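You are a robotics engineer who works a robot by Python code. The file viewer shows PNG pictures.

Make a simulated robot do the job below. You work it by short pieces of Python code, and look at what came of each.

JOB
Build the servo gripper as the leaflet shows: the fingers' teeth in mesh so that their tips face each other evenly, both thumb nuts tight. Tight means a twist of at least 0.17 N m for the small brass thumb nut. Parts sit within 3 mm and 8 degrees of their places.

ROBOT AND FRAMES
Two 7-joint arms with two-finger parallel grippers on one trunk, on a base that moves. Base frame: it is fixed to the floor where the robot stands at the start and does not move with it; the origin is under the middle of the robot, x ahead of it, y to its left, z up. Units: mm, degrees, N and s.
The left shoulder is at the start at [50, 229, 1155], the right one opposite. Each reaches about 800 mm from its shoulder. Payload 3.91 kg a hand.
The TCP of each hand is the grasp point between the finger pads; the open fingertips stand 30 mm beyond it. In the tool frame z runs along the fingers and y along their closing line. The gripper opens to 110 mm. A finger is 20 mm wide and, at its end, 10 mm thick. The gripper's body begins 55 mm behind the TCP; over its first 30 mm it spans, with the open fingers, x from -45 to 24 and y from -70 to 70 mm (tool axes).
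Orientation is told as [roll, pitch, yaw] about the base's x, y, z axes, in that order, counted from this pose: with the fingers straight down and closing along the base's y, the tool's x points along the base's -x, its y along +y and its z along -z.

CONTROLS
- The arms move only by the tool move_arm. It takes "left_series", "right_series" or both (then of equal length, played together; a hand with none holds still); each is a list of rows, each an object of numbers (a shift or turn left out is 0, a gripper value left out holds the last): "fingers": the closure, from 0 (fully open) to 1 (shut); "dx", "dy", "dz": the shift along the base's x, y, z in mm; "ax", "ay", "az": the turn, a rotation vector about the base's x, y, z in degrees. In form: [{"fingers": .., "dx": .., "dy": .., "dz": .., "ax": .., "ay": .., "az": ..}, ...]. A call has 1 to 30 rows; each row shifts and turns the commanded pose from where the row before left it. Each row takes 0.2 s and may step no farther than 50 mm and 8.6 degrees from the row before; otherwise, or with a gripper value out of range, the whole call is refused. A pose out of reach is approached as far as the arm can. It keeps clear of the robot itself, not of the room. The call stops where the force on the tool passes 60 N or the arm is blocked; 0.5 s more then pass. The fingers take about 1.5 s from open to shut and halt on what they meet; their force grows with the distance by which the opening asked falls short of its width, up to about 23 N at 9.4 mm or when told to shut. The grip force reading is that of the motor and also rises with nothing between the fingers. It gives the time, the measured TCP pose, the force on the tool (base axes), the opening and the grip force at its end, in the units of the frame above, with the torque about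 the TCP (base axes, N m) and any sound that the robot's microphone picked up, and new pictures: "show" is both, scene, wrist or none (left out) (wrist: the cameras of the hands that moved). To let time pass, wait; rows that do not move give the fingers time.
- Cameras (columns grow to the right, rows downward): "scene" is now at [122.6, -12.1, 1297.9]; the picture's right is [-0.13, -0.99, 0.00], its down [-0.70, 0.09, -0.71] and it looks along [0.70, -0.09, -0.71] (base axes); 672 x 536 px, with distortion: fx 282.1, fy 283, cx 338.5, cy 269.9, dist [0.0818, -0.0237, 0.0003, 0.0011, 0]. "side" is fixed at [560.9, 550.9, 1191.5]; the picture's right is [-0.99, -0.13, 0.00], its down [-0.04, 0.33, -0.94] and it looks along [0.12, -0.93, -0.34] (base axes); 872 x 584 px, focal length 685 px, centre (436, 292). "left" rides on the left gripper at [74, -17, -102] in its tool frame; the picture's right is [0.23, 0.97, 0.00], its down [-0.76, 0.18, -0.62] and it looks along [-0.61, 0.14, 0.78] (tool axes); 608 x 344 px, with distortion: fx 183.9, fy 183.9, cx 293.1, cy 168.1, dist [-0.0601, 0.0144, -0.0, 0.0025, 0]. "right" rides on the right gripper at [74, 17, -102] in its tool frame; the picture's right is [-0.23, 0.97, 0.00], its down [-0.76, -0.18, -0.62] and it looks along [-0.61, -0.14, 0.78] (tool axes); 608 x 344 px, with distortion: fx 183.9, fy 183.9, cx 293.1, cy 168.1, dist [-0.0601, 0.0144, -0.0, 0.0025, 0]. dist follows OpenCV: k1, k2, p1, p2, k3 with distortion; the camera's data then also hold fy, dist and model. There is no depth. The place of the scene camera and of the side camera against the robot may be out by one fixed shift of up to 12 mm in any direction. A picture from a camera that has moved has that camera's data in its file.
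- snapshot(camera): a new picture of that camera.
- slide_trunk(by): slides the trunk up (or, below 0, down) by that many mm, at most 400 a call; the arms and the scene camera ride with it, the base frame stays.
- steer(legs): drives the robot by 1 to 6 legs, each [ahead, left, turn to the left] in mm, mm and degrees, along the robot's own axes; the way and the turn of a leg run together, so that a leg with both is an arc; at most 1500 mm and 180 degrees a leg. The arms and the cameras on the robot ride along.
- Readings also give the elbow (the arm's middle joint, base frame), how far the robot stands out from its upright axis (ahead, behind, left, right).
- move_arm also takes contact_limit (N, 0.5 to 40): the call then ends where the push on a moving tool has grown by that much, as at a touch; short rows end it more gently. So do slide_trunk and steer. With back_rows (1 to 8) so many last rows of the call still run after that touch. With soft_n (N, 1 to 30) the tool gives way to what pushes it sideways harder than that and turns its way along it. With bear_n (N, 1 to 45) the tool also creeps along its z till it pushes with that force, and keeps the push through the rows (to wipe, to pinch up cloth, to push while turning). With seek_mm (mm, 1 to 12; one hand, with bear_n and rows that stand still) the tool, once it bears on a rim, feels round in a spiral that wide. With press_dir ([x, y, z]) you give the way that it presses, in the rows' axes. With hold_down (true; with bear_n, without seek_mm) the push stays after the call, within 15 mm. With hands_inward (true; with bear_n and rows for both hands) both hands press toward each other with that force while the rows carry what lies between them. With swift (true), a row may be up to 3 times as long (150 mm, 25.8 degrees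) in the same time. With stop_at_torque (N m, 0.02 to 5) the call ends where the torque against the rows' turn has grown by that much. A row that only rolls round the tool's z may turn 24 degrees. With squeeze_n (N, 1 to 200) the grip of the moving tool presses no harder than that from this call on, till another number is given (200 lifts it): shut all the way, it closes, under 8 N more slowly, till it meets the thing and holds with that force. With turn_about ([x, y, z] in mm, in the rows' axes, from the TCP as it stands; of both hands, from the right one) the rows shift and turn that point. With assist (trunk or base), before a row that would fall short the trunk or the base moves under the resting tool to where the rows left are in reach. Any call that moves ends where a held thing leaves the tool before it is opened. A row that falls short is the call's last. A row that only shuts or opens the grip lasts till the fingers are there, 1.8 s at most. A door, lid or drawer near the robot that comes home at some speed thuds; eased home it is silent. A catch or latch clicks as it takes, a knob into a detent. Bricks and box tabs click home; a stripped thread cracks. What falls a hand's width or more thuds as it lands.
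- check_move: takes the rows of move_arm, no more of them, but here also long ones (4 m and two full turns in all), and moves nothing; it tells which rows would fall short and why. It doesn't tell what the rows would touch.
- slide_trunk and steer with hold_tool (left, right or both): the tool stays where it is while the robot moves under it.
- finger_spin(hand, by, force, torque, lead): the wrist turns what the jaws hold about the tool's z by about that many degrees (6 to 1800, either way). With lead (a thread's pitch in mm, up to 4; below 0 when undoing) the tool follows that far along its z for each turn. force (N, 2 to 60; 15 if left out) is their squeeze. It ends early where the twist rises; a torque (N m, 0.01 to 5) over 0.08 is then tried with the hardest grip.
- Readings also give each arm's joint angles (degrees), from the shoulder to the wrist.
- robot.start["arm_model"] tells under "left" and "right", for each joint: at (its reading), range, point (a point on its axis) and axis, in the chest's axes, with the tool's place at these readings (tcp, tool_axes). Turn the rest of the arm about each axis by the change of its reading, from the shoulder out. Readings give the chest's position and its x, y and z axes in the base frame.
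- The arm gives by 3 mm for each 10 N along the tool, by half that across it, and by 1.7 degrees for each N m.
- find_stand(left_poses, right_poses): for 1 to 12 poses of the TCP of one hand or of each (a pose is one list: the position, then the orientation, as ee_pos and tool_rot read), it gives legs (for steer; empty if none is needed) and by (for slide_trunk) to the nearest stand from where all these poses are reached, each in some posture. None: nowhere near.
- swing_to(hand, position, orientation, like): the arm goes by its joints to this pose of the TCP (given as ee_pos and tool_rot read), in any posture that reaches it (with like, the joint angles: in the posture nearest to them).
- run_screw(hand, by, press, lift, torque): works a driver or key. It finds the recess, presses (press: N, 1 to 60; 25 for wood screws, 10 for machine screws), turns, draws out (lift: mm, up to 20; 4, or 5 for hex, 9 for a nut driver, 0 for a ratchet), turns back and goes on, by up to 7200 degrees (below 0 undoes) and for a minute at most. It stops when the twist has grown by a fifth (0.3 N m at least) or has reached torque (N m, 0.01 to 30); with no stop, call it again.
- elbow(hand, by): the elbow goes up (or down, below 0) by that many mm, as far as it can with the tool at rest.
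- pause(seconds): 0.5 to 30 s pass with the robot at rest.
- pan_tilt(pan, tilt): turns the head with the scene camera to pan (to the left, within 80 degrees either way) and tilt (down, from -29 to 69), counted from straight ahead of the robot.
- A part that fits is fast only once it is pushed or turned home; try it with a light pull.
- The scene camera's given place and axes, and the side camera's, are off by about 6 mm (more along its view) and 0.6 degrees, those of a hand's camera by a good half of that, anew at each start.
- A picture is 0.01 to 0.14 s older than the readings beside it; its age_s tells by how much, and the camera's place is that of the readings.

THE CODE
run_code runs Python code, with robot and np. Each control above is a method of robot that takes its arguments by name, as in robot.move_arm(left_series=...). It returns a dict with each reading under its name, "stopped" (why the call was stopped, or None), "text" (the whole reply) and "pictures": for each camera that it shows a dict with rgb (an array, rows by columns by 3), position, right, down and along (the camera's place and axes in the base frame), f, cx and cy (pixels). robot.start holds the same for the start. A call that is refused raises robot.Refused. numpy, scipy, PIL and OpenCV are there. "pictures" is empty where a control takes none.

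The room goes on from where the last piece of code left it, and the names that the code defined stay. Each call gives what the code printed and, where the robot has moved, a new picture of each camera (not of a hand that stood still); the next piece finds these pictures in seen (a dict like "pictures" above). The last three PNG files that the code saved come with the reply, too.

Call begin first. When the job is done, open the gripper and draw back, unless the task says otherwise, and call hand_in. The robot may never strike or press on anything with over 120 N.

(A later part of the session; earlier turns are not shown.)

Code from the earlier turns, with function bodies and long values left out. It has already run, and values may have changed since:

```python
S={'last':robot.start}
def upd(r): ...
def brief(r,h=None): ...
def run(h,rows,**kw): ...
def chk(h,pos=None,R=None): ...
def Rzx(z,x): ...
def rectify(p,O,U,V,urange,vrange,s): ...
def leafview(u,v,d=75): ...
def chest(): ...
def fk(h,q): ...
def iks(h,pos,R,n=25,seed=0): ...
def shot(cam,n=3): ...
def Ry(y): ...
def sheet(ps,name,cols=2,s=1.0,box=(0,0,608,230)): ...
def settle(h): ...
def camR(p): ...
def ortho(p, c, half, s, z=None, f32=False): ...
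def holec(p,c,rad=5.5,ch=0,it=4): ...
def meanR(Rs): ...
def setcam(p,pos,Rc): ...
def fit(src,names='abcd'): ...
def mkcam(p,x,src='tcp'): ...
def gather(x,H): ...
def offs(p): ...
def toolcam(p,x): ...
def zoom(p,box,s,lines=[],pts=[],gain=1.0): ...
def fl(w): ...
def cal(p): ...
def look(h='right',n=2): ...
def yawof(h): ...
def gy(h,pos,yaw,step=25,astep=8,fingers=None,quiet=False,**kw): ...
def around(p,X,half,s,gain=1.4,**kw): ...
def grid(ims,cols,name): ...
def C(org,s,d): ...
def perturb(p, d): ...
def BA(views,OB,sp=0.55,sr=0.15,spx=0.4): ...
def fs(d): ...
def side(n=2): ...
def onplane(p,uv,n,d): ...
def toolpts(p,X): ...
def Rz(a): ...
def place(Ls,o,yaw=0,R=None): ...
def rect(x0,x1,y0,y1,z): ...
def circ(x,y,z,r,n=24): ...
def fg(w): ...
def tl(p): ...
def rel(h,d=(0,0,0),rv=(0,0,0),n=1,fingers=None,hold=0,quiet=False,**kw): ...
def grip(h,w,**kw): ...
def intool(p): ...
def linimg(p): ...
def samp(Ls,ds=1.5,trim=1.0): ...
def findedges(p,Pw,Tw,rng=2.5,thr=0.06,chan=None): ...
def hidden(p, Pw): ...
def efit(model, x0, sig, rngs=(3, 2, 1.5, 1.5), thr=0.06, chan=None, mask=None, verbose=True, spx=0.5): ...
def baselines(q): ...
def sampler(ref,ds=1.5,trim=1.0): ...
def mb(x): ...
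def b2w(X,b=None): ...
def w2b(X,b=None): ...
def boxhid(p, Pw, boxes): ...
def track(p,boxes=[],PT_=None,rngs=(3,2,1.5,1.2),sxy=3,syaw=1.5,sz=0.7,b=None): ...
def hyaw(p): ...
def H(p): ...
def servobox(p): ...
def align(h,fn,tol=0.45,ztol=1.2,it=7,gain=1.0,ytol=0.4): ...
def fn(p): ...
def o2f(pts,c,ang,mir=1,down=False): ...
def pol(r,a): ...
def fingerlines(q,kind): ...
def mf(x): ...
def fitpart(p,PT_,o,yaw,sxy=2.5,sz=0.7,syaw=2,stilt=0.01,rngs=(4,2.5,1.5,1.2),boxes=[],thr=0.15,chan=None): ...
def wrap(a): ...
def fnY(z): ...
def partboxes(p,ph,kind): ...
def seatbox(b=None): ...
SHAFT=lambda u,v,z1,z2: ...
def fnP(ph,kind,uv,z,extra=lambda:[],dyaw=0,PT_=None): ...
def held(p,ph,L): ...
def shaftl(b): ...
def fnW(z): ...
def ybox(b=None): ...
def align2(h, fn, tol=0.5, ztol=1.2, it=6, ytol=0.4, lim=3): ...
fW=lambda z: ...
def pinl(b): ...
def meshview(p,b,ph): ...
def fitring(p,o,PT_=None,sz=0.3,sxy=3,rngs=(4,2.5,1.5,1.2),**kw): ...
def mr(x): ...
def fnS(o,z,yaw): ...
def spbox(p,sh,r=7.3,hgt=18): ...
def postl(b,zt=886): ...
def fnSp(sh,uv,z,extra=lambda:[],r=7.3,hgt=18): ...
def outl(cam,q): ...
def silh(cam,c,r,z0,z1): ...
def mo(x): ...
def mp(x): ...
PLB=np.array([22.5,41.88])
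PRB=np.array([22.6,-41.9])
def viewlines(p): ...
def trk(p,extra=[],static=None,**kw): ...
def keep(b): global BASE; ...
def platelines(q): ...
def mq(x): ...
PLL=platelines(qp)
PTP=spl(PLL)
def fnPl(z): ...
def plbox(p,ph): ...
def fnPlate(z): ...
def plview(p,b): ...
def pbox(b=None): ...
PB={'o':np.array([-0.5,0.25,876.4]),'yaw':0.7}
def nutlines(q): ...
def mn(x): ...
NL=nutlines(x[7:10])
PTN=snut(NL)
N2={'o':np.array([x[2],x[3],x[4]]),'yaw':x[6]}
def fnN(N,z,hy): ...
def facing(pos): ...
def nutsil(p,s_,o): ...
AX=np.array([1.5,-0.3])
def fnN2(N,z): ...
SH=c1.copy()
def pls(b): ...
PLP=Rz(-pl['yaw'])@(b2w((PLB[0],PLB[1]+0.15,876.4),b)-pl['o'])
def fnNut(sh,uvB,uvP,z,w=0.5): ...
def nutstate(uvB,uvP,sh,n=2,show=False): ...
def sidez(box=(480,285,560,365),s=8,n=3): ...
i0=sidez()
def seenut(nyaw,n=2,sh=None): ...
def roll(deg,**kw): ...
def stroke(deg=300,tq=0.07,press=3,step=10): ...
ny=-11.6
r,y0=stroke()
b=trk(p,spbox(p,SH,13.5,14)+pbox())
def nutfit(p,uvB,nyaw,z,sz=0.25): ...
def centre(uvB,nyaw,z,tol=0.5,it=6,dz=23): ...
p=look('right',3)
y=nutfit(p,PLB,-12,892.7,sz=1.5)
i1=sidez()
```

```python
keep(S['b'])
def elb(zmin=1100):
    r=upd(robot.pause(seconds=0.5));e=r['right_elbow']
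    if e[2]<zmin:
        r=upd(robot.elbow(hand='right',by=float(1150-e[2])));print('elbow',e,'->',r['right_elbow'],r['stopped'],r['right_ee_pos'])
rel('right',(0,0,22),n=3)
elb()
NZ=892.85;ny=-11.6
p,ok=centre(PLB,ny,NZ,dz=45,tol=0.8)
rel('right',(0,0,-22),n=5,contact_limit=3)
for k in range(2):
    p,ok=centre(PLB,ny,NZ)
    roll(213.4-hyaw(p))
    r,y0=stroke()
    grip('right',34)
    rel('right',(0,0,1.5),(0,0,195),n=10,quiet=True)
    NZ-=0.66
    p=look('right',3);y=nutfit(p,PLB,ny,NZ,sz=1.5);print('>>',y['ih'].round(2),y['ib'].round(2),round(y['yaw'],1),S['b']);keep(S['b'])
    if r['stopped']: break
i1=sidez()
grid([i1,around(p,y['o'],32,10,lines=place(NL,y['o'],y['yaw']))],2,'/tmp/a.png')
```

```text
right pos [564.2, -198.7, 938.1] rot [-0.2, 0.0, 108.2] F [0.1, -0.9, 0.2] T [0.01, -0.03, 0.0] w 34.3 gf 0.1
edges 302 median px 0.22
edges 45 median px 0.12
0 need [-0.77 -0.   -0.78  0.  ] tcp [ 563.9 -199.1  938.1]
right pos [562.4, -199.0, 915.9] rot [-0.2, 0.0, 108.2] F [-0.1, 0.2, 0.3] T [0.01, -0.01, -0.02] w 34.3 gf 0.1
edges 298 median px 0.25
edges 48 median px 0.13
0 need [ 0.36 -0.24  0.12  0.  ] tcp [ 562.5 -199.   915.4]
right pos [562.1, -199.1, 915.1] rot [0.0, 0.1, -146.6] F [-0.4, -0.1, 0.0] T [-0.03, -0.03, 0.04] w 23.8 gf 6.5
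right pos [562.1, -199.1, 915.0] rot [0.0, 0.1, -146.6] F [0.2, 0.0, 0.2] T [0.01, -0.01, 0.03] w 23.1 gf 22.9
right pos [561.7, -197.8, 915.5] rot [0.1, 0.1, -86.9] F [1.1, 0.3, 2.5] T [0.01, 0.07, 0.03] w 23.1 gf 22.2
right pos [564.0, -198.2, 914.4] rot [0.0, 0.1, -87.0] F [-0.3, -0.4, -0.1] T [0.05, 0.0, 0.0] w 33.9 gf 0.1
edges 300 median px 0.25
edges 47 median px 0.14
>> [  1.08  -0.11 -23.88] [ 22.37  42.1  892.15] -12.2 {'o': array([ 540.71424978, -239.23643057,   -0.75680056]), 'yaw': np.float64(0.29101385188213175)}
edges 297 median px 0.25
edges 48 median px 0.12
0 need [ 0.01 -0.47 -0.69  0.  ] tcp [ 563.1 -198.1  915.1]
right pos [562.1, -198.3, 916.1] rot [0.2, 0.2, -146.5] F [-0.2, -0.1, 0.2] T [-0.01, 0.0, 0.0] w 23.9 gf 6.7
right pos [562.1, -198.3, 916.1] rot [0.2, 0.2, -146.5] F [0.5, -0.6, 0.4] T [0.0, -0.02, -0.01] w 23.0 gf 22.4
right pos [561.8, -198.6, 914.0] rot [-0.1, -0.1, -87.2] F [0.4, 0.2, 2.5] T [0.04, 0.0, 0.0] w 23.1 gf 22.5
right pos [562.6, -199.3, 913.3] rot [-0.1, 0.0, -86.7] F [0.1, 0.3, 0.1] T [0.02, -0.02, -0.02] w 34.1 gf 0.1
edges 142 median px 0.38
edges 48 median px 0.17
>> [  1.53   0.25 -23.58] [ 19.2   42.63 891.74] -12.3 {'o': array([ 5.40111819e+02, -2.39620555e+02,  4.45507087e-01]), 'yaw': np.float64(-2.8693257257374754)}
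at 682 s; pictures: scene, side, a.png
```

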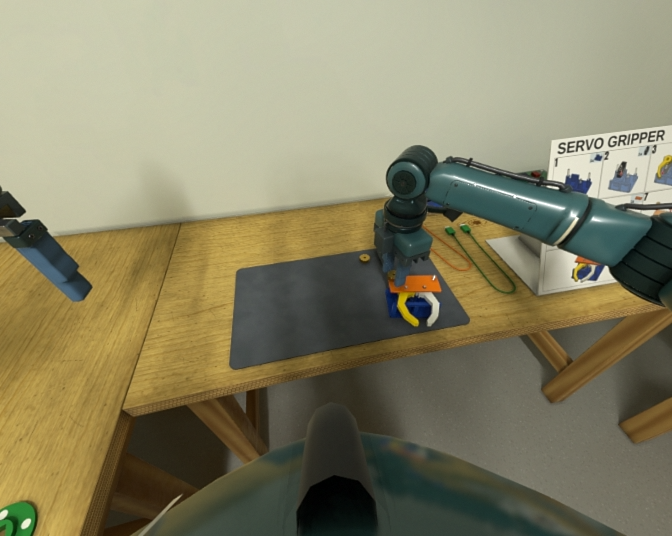

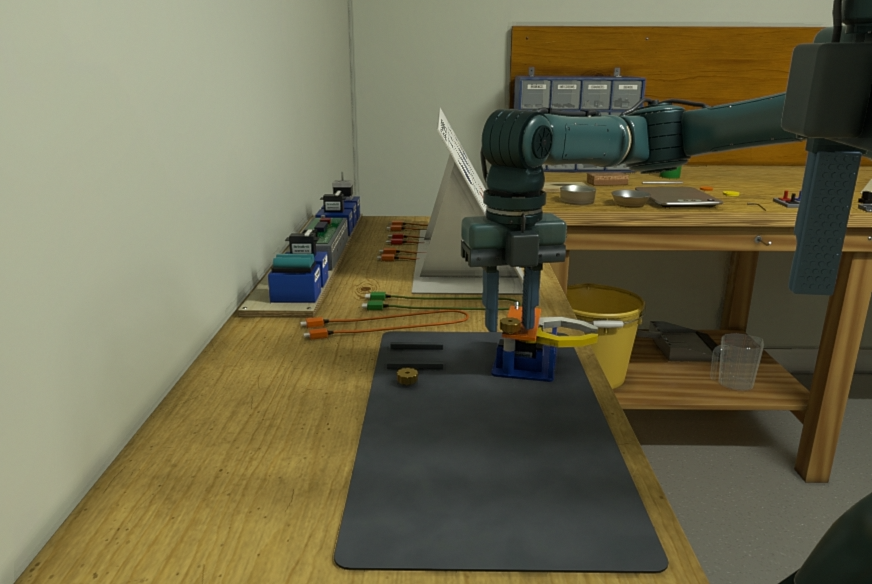

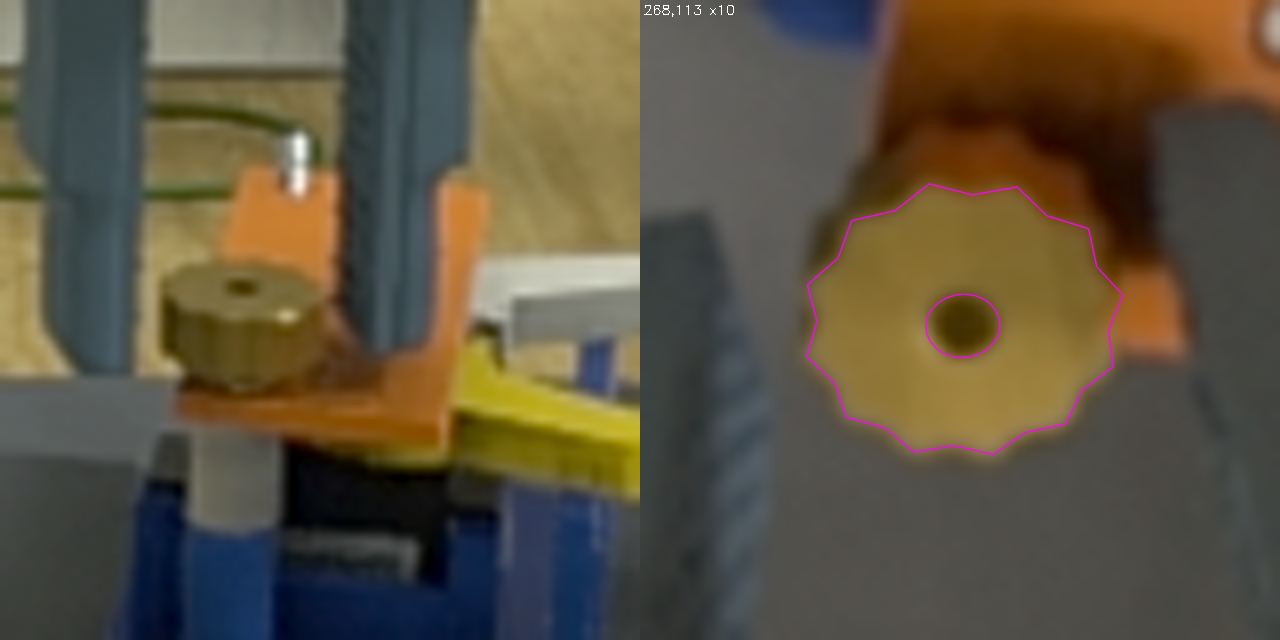

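```python
def about(b,uv,dy):
    X=b2w((uv[0],uv[1],0),b);yw=b['yaw']+dy
    return {'o':X-Rz(yw)@np.array([uv[0],uv[1],0]),'yaw':yw}
B0={'o':np.array([540.7,-239.5,0]),'yaw':0.4}
p=look('right',3)
for dy in (-5,-7,-9):
    BASE=about(B0,PLB,dy)
    bx=spbox(p,SH,13.5,14)
    pl=fitpart(p,PTP,b2w(PB['o']),BASE['yaw']+PB['yaw'],boxes=bx,syaw=3);print(dy,pl['o'].round(1),round(pl['yaw'],2))
BASE=about(B0,PLB,pl['yaw']-0.85-0.4)
y=nutfit(p,PLB,ny,891.5,sz=1.5);print('>>',y['ih'].round(2),y['ib'].round(2),round(y['yaw'],1),S['b']);keep(S['b'])
b=S['b']
grid([around(p,b2w((0,0,870),b),(90,75),7,lines=postl(b)+place(PLL,pl['o'],pl['yaw']))],1,'/tmp/a.png')
grid([sidez((480,285,640,390),7,4)],1,'/tmp/b.png')
```

```text
edges 152 median px 0.21
-5 [ 535.1 -237.7  877.2] -4.69
edges 150 median px 0.19
-7 [ 535.1 -237.7  877.2] -4.69
edges 136 median px 0.17
-9 [ 535.1 -237.5  877. ] -4.7
edges 271 median px 0.24
edges 48 median px 0.17
>> [  1.69   0.24 -23.88] [ 22.11  42.4  891.53] -12.3 {'o': array([ 5.35096853e+02, -2.37740455e+02,  2.51623606e-01]), 'yaw': np.float64(-5.738906211297831)}
at 682 s; pictures: scene, side, a.png, b.png
```

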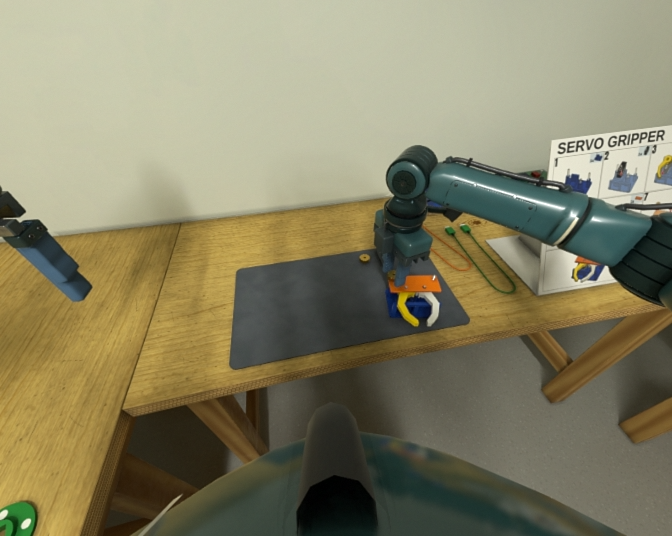

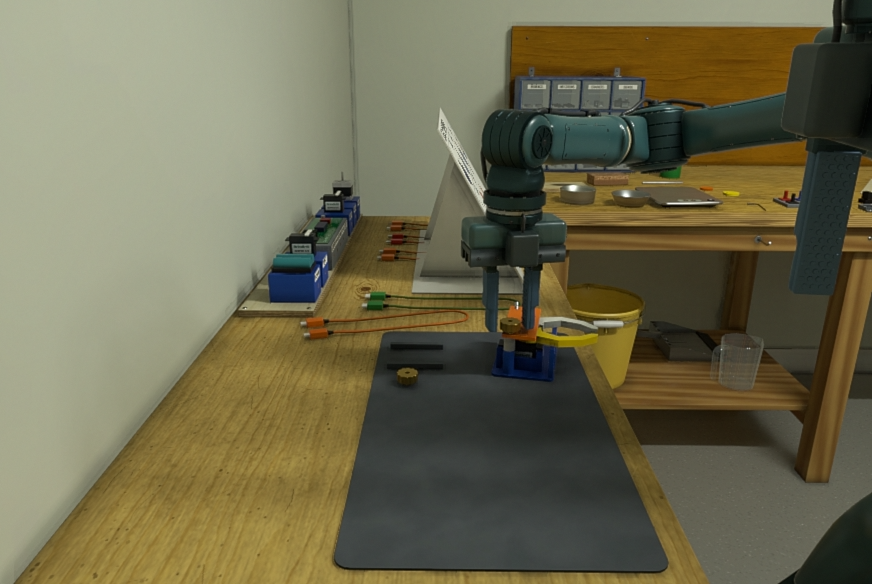

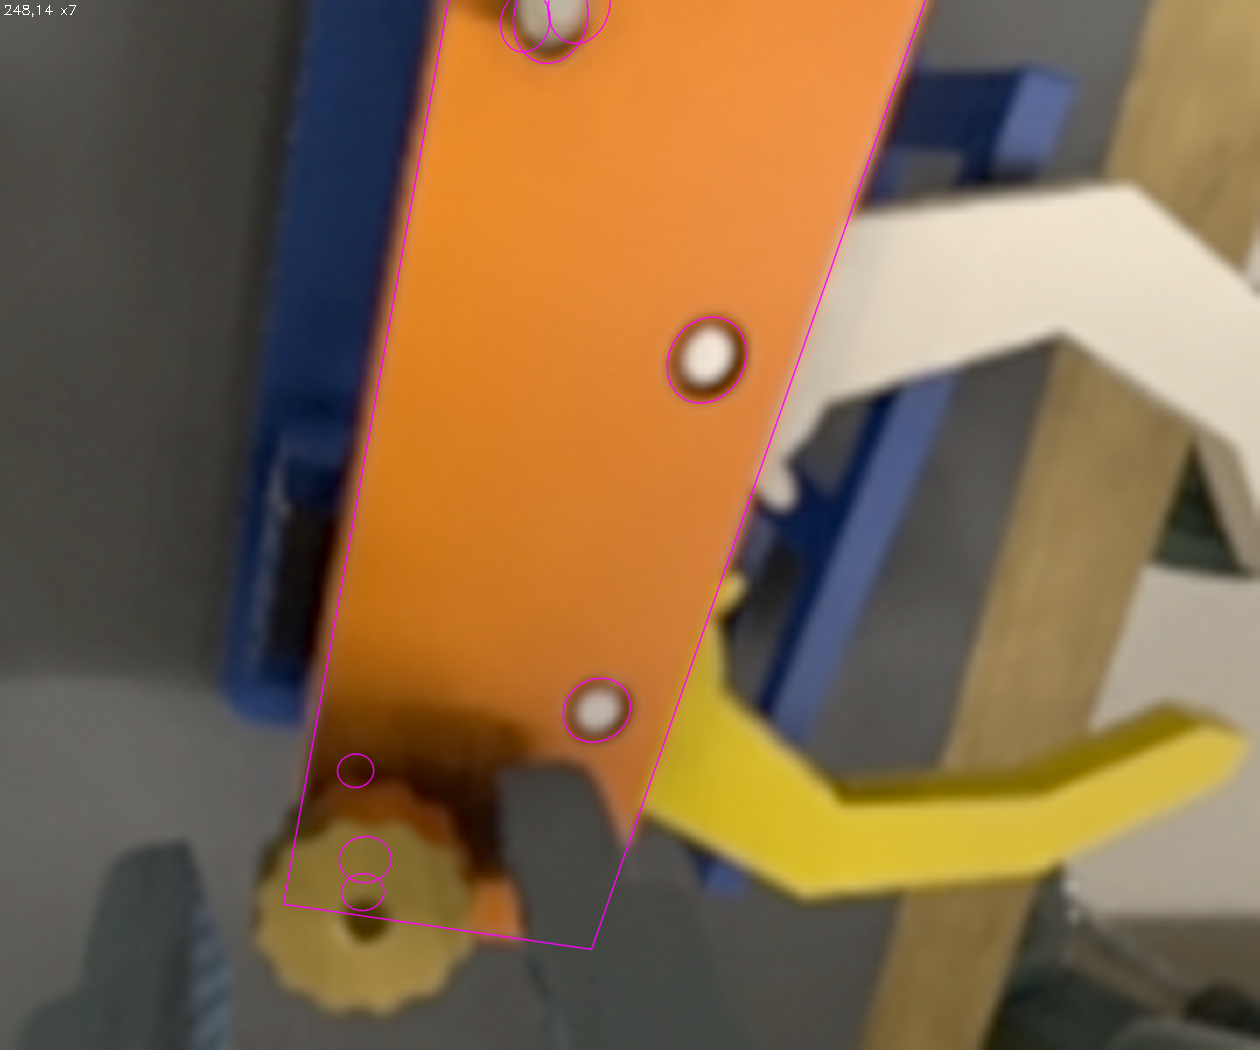

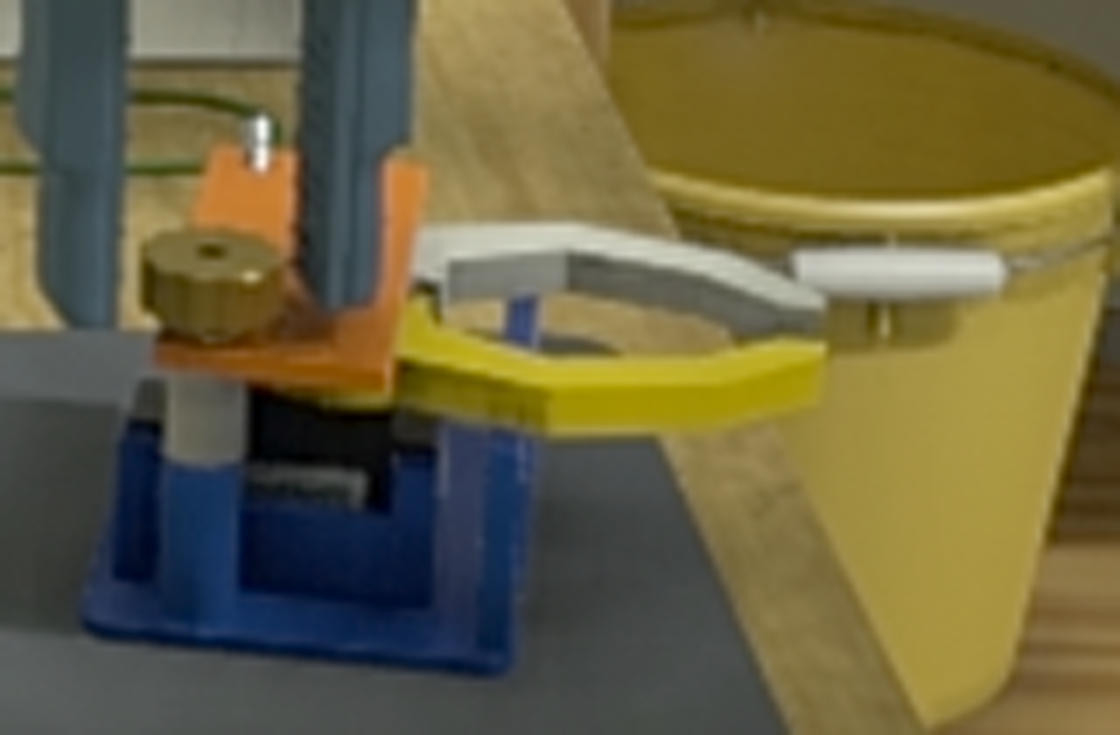

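```python
rel('right',(0,0,45),n=6,contact_limit=4)
grip('right',42)
elb(1120)
print(chk('right',(681,-163,857),Ry(109.3)))
gy('right',(681.2,-163.3,960),109.3,step=20)
gy('right',(681.2,-163.3,890),109.3,step=12,contact_limit=4)
p=look('right',3)
y=fitpart(p,PTN,N2['o'],N2['yaw'],sz=0.3,syaw=4,sxy=3);print(y['o'],y['yaw'])
grid([around(p,y['o'],50,10,lines=place(NL,y['o'],y['yaw']))],1,'/tmp/a.png')
```

```text
right pos [562.5, -198.0, 959.6] rot [0.1, 0.0, 108.3] F [0.0, 0.1, 0.3] T [-0.05, -0.01, -0.03] w 34.1 gf 0.0
right pos [561.5, -198.3, 959.6] rot [0.1, 0.0, 108.2] F [0.6, 0.0, 0.0] T [0.03, 0.02, 0.01] w 42.1 gf 0.1
elbow [381.2, -432.4, 1097.0] -> [381.9, -438.5, 1150.2] None [561.5, -198.2, 959.6]
every row is in reach
None
right pos [683.5, -163.8, 958.6] rot [0.0, 0.2, 109.3] F [1.4, 0.0, -0.9] T [-0.01, 0.0, -0.01] w 42.1 gf 0.0
right pos [679.8, -162.3, 890.7] rot [0.0, 0.1, 109.3] F [0.1, -0.4, 0.6] T [0.0, 0.04, 0.05] w 42.1 gf 0.1
edges 48 median px 0.13
[ 680.03398737 -161.32018021  834.0031774 ] 4.429001194196291
at 692 s; pictures: scene, right, side, a.png
```

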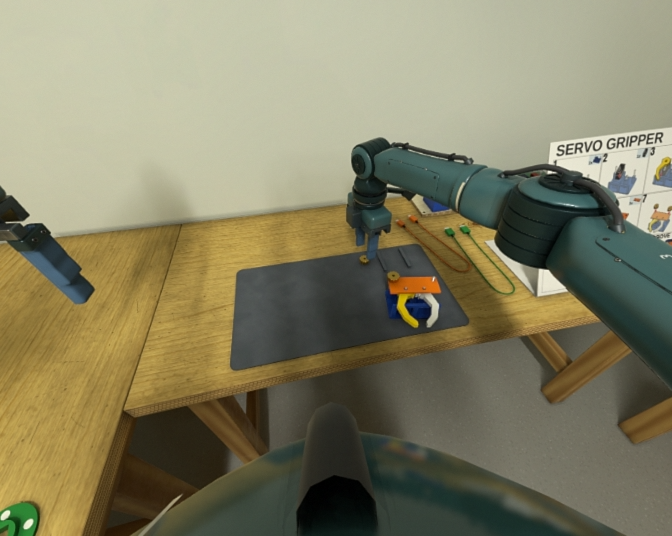

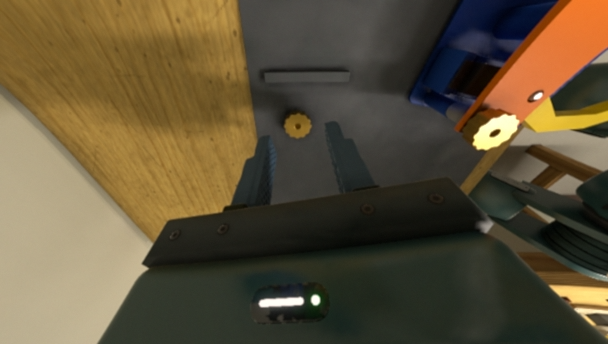

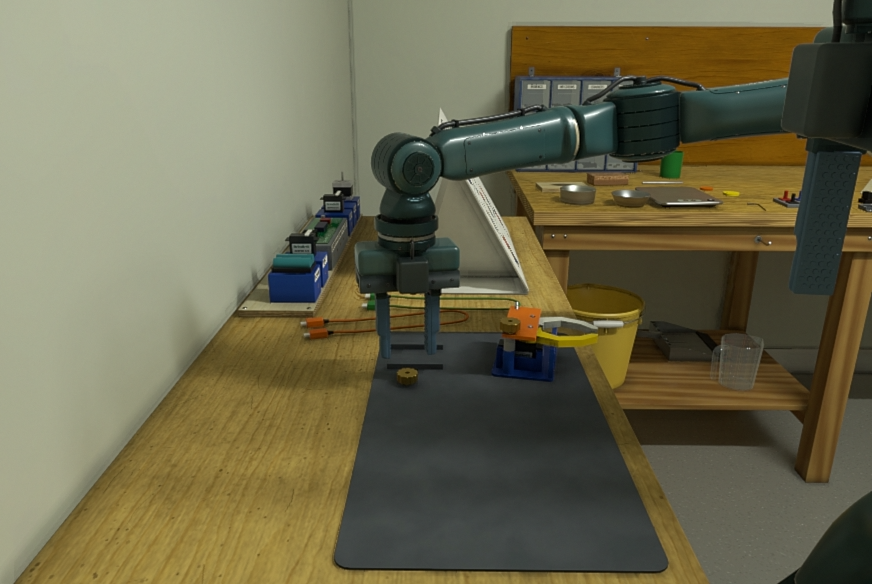

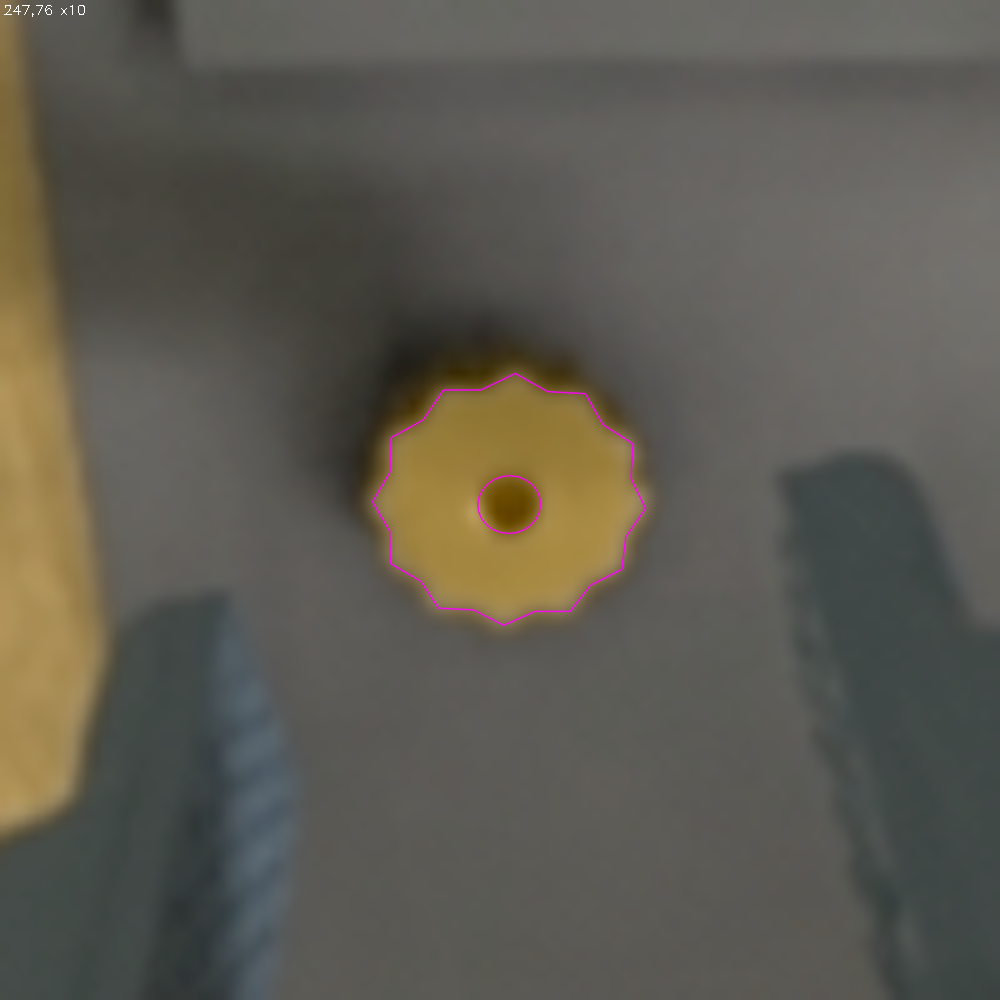

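```python
N2={'o':y['o'].copy(),'yaw':y['yaw']};N2['o'][2]=834.0
p,ok=align2('right',fnN2(N2,33),tol=0.8,it=4)
p,ok=align2('right',fnN2(N2,23),tol=0.45,it=8)
print(ok,S['y']['o'])
if ok:
    grip('right',0,squeeze_n=6); grip('right',0,squeeze_n=200)
    r=rel('right',(0,0,15),n=3)
    r=rel('right',(0,0,85),n=4)
    p=look('right')
    y=fitpart(p,PTN,p['tcp']+H(p)@SH,hyaw(p)-105,sz=1.0,syaw=3,stilt=0.01)
    c2=H(p).T@(y['o']-p['tcp']);print(c2,y['yaw']-hyaw(p),y['tilt'])
    grid([around(p,y['o'],30,10,lines=place(NL,y['o'],y['yaw'])),around(p,y['o'],30,10)],2,'/tmp/a.png')
```

```text
edges 48 median px 0.11
0 need [  0.72  -0.36 -24.59   0.  ] tcp [ 679.5 -162.3  891.6]
edges 48 median px 0.2
1 need [-0.44  0.87 -0.05  0.  ] tcp [ 680.5 -163.4  867. ]
edges 48 median px 0.13
2 need [-0.44  0.91 -1.06  0.  ] tcp [ 680.6 -163.6  868.1]
edges 48 median px 0.18
3 need [-0.17  0.06  0.25  0.  ] tcp [ 679.9 -162.5  866.7]
edges 48 median px 0.12
0 need [-0.23  0.12 -9.75  0.  ] tcp [ 679.9 -162.5  866.7]
edges 48 median px 0.1
1 need [ 0.77  0.76 -0.78  0.  ] tcp [ 680.  -162.4  857.8]
edges 48 median px 0.12
2 need [-0.23 -0.73  1.63  0.  ] tcp [ 680.  -161.5  855.4]
edges 48 median px 0.13
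3 need [-0.99 -0.92 -0.19  0.  ] tcp [ 681.3 -160.7  857.2]
edges 48 median px 0.11
4 need [-0.56  0.12  0.19  0.  ] tcp [ 680.4 -162.9  856.8]
edges 48 median px 0.17
5 need [-0.33  0.22  0.    0.  ] tcp [ 680.2 -162.9  857. ]
True [ 679.67107619 -161.2571148   834.00274597]
right pos [680.3, -162.5, 856.8] rot [0.0, 0.1, 109.3] F [-0.8, -0.3, 0.1] T [0.03, -0.03, -0.01] w 24.2 gf 6.3
right pos [680.3, -162.5, 856.8] rot [0.0, 0.1, 109.3] F [0.7, -0.2, 0.1] T [0.0, -0.01, 0.01] w 23.3 gf 22.1
right pos [680.2, -163.7, 871.5] rot [0.0, 0.1, 109.3] F [-0.2, -0.2, -0.8] T [-0.01, 0.0, 0.01] w 23.3 gf 22.4
right pos [678.3, -163.2, 957.1] rot [0.0, 0.1, 109.3] F [0.2, 0.1, -0.4] T [-0.02, -0.02, 0.01] w 23.3 gf 22.6
edges 42 median px 0.15
[  1.81689838  -0.30448123 -23.12462857] -105.20689457313134 [-2.87261279e-06  8.07143724e-06]
at 711 s; pictures: scene, right, side, a.png
```

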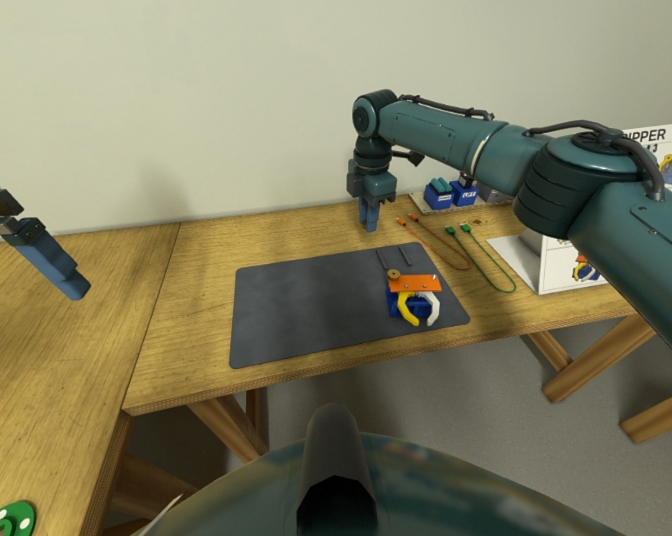

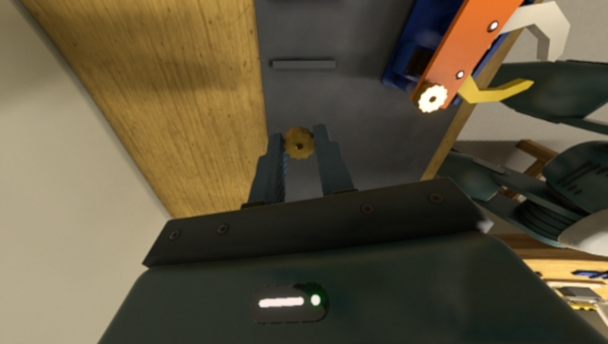

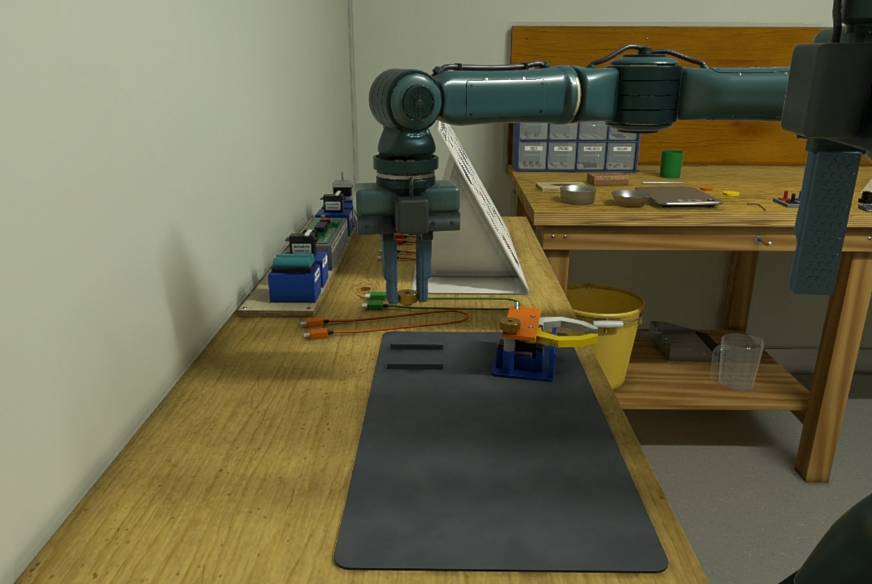

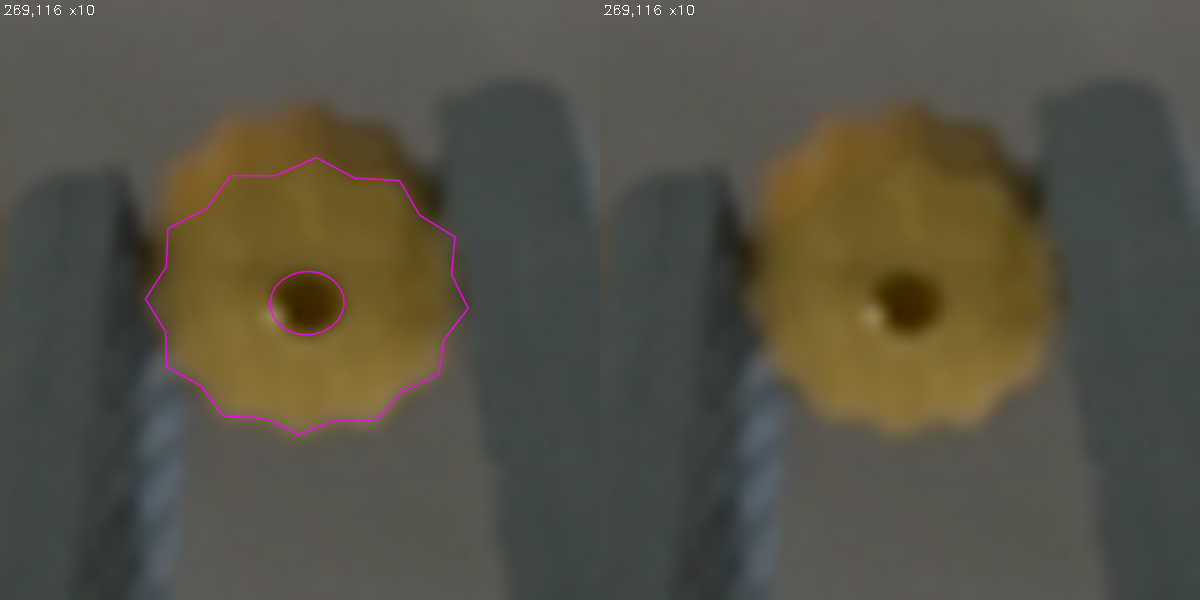

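```python
SH2=c2.copy()
n1box=lambda:[(b2w((PLB[0],PLB[1],891.5)),np.eye(3),(-13.5,-13.5,-14),(13.5,13.5,0.5))]
yw=-78
tgt=b2w((PRB[0],PRB[1],908))-Rz(yw)@SH2+Rz(yw)@np.array([16,0,0]);print(tgt)
gy('right',(600,-250,965),20,step=20)
gy('right',(tgt[0],tgt[1],960),yw,step=15)
gy('right',tgt,yw,step=6,contact_limit=4)
p=look('right',3)
bx=spbox(p,SH2,13.5,14)+n1box()
b=trk(p,bx+pbox());print(b)
pl=fitpart(p,PTP,b2w(PB['o'],b),b['yaw']+PB['yaw'],boxes=bx);print(pl['o'],pl['yaw'])
X=b2w((PRB[0],PRB[1],882),b)
grid([around(p,X,15,18,gain=1,lines=pls(b)+place(PLL,pl['o'],pl['yaw'])),around(p,X,15,18,gain=1)],2,'/tmp/a.png')
grid([around(p,b2w((0,0,870),b),(90,75),6,lines=postl(b)+place(PLL,pl['o'],pl['yaw']))],1,'/tmp/b.png')
```

```text
[ 556.64043188 -295.50020555  931.12462857]
right pos [599.0, -250.1, 965.6] rot [0.0, -0.2, 20.0] F [0.6, 0.6, 0.0] T [-0.02, -0.04, 0.0] w 23.3 gf 22.3
right pos [559.9, -297.7, 960.3] rot [0.0, -0.1, -78.0] F [-0.4, 0.1, -0.3] T [0.02, 0.02, -0.02] w 23.3 gf 22.6
right pos [553.6, -293.9, 931.2] rot [0.0, -0.1, -77.8] F [-0.9, 0.1, -0.9] T [0.0, -0.01, 0.02] w 23.3 gf 22.5
edges 230 median px 0.22
{'o': array([ 536.71657727, -235.65828509,   -0.99857925]), 'yaw': np.float64(-4.661669587881117)}
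edges 157 median px 0.14
[ 536.42591104 -236.32858808  875.85562029] -4.745357600084817
at 719 s; pictures: scene, right, side, a.png, b.png
```

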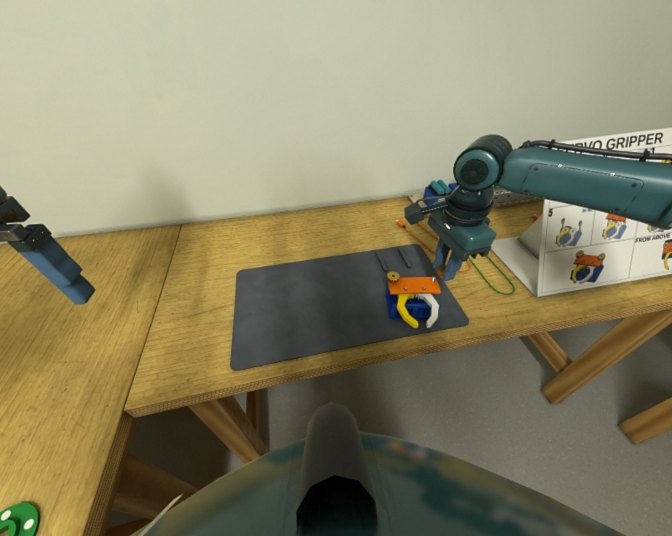

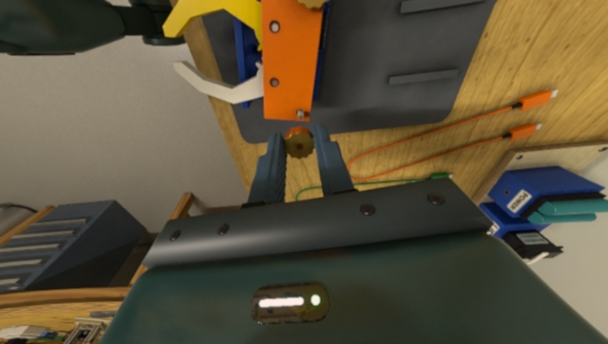

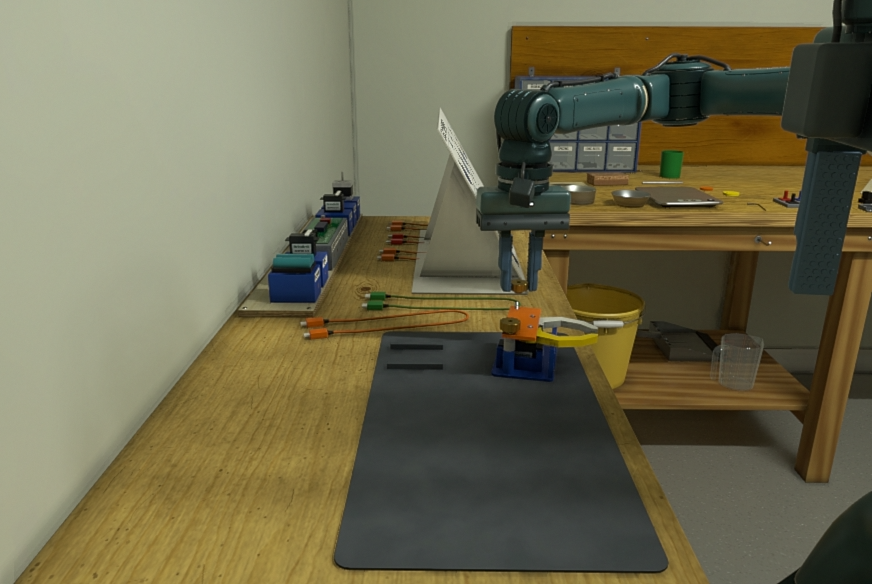

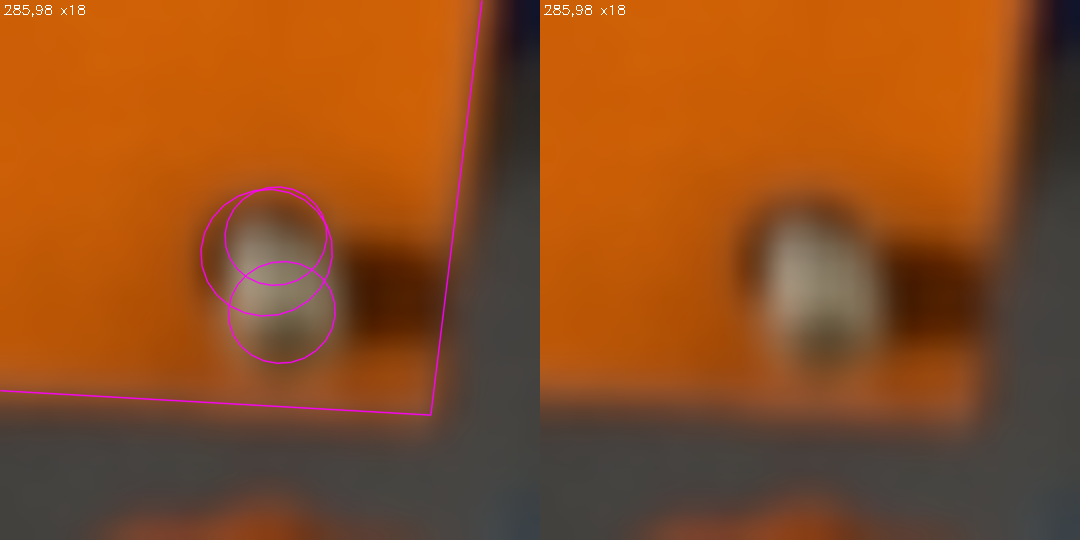

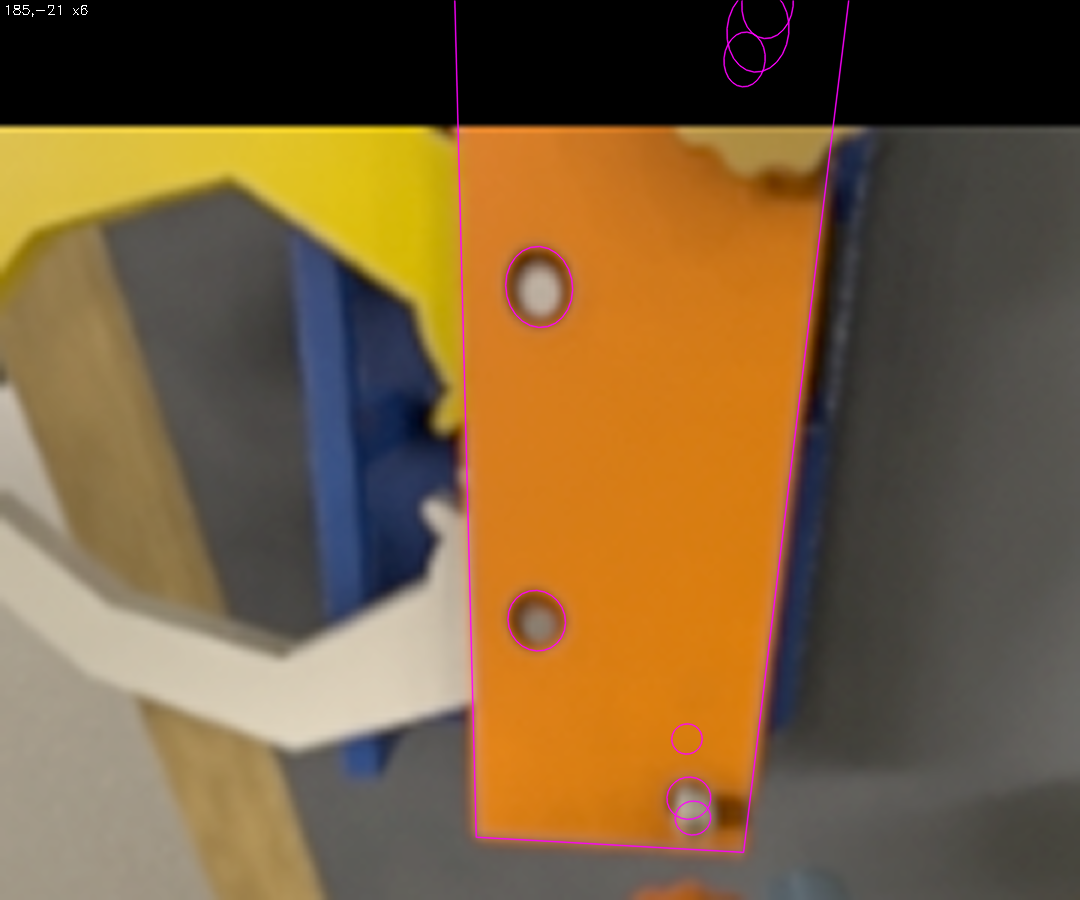

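```python
keep(b)
PRB2=np.array([22.75,-42.4])
PRP=Rz(-pl['yaw'])@(b2w((PRB2[0],PRB2[1],876.4),b)-pl['o']);print(PRP)
def fnNut(sh,uvB,uvP,z,w=0.6):
    def fn(p):
        bx=spbox(p,sh,13.5,14)+S.get('xb',[])
        b=trk(p,bx+pbox());S['b']=b
        pl=fitpart(p,PTP,b2w(PB['o'],b),b['yaw']+PB['yaw'],boxes=bx);S['pl']=pl
        A=b2w((uvB[0],uvB[1],z),b);B=pl['o']+Rz(pl['yaw'])@np.array([uvP[0],uvP[1],z-876.4])
        print('  base-plate diff',(A-B).round(2))
        return (1-w)*A+w*B-(p['tcp']+H(p)@sh),0
    return fn
S['xb']=n1box()
p,ok=align2('right',fnNut(SH2,PRB2,PRP,905),tol=0.35,ztol=1.5,it=9)
print(ok)
i0=sidez()
if ok:
    r=rel('right',(0,0,-14),n=19,contact_limit=2.5)
    p,d=nutstate(PRB2,PRP,SH2)
i1=sidez()
grid([i0,i1],2,'/tmp/a.png')
```

```text
[ 23.04612391 -41.67467401  -0.45419954]
edges 232 median px 0.27
edges 158 median px 0.13
  base-plate diff [-0.01 -0.15 -0.34]
0 need [ 1.44 16.   -3.36  0.  ] tcp [ 554.5 -293.9  930.9]
edges 276 median px 0.22
edges 117 median px 0.13
  base-plate diff [-1.18 -1.29 -0.73]
1 need [-0.83 -1.18  0.3   0.  ] tcp [ 556.6 -278.2  927.4]
edges 261 median px 0.22
edges 117 median px 0.16
  base-plate diff [-1.22 -1.43 -0.85]
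2 need [0.22 0.44 0.6  0.  ] tcp [ 553.9 -279.5  927.1]
edges 267 median px 0.25
edges 117 median px 0.15
  base-plate diff [-0.85 -0.97 -0.73]
3 need [ 0.36  0.57 -0.16  0.  ] tcp [ 555.4 -279.6  927.5]
edges 269 median px 0.22
edges 117 median px 0.14
  base-plate diff [-1.25 -1.28 -0.81]
4 need [-0.82  0.62 -0.13  0.  ] tcp [ 556.3 -279.7  928.4]
edges 271 median px 0.25
edges 116 median px 0.15
  base-plate diff [-0.79 -0.9  -0.79]
5 need [ 0.27 -0.16  0.47  0.  ] tcp [ 555.8 -278.6  926.9]
True
right pos [554.6, -279.4, 921.6] rot [0.0, -0.2, -77.8] F [0.6, -2.0, 0.0] T [-0.02, -0.02, -0.01] w 23.3 gf 22.3
STOPPED: stopped in row 12 (right hand): the force on the tool changed by as much as was asked; the commanded pose now lies on the row's line, as far along as the tool got
edges 254 median px 0.24
edges 116 median px 0.14
  base-plate diff [-0.75 -0.97 -0.63]
nut top z 898.98 post - nut xy [-0.3  -0.25] tcp [ 555.  -278.5  921.4] yaw -77.9 base [ 535.6 -237.    -1.1] -5.21
at 730 s; pictures: scene, right, side, a.png
```

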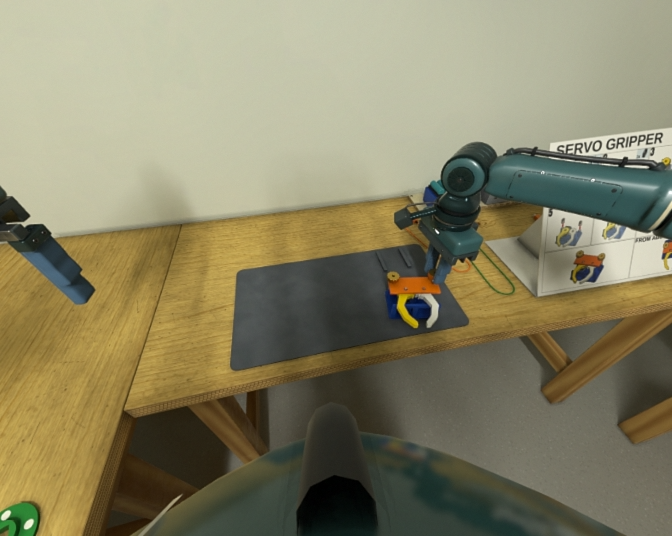

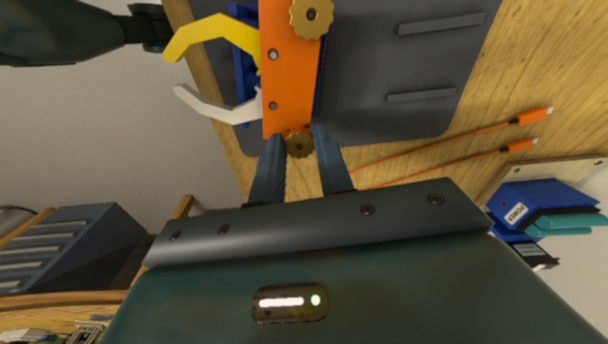

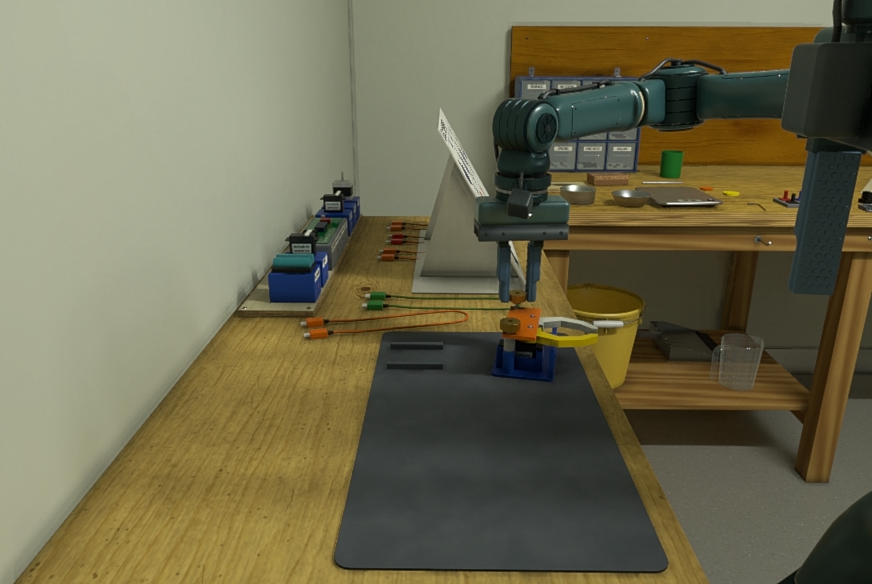

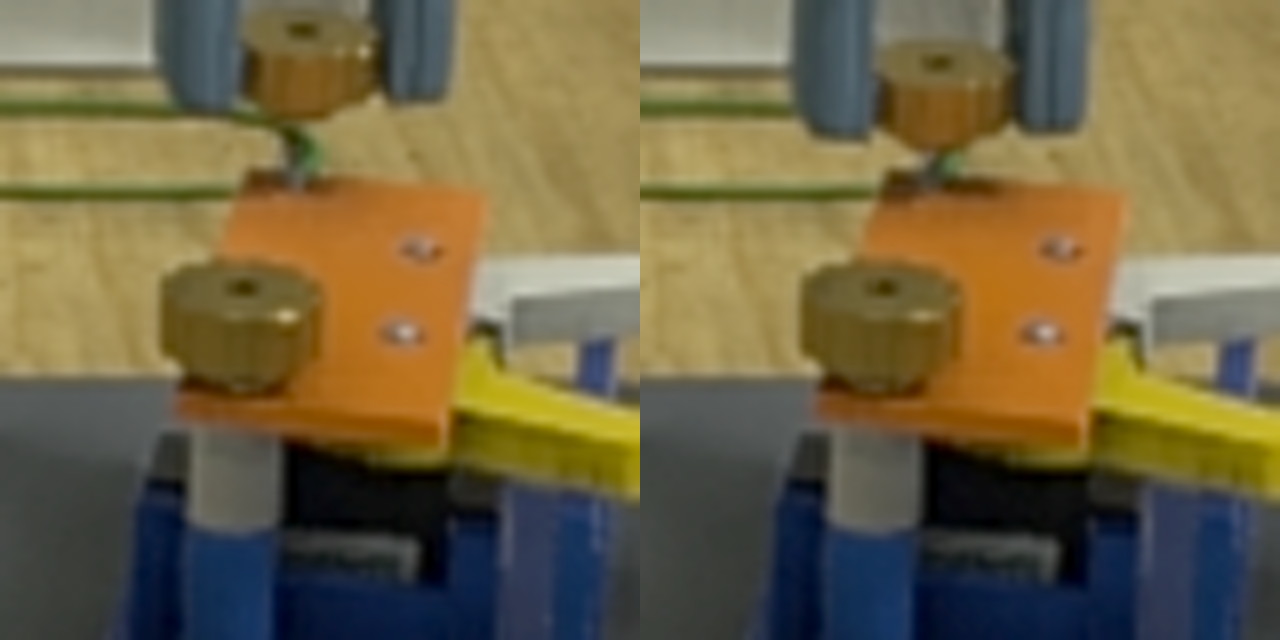

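```python
print(robot.pause(seconds=0.7)['right_mean force'])
r=rel('right',(0,-0.6,-0.6),n=2,contact_limit=3)
print(robot.pause(seconds=0.7)['right_mean force'])
r=rel('right',(0,0,-7),n=10,contact_limit=2.5)
print(robot.pause(seconds=0.7)['right_mean force'])
p,d=nutstate(PRB2,PRP,SH2)
grid([sidez()],1,'/tmp/a.png')
```

```text
[0.23, -0.08, -0.02]
right pos [555.9, -279.1, 920.3] rot [0.0, -0.1, -77.8] F [0.8, -0.2, 0.8] T [-0.02, 0.02, 0.0] w 23.3 gf 22.5
[0.12, 0.14, -0.43]
right pos [555.7, -280.1, 916.4] rot [0.0, -0.1, -77.8] F [-0.5, -1.2, 0.4] T [-0.01, 0.0, 0.01] w 23.3 gf 22.4
STOPPED: stopped in row 10 (right hand): the force on the tool changed by as much as was asked; the commanded pose now lies on the row's line, as far along as the tool got
[0.29, -1.57, 0.37]
edges 264 median px 0.25
edges 115 median px 0.15
  base-plate diff [-0.89 -1.12 -0.71]
nut top z 893.8 post - nut xy [-0.57  0.68] tcp [ 556.5 -279.7  916.4] yaw -77.8 base [ 536.7 -237.3   -0.9] -5.29
at 736 s; pictures: scene, right, side, a.png
```

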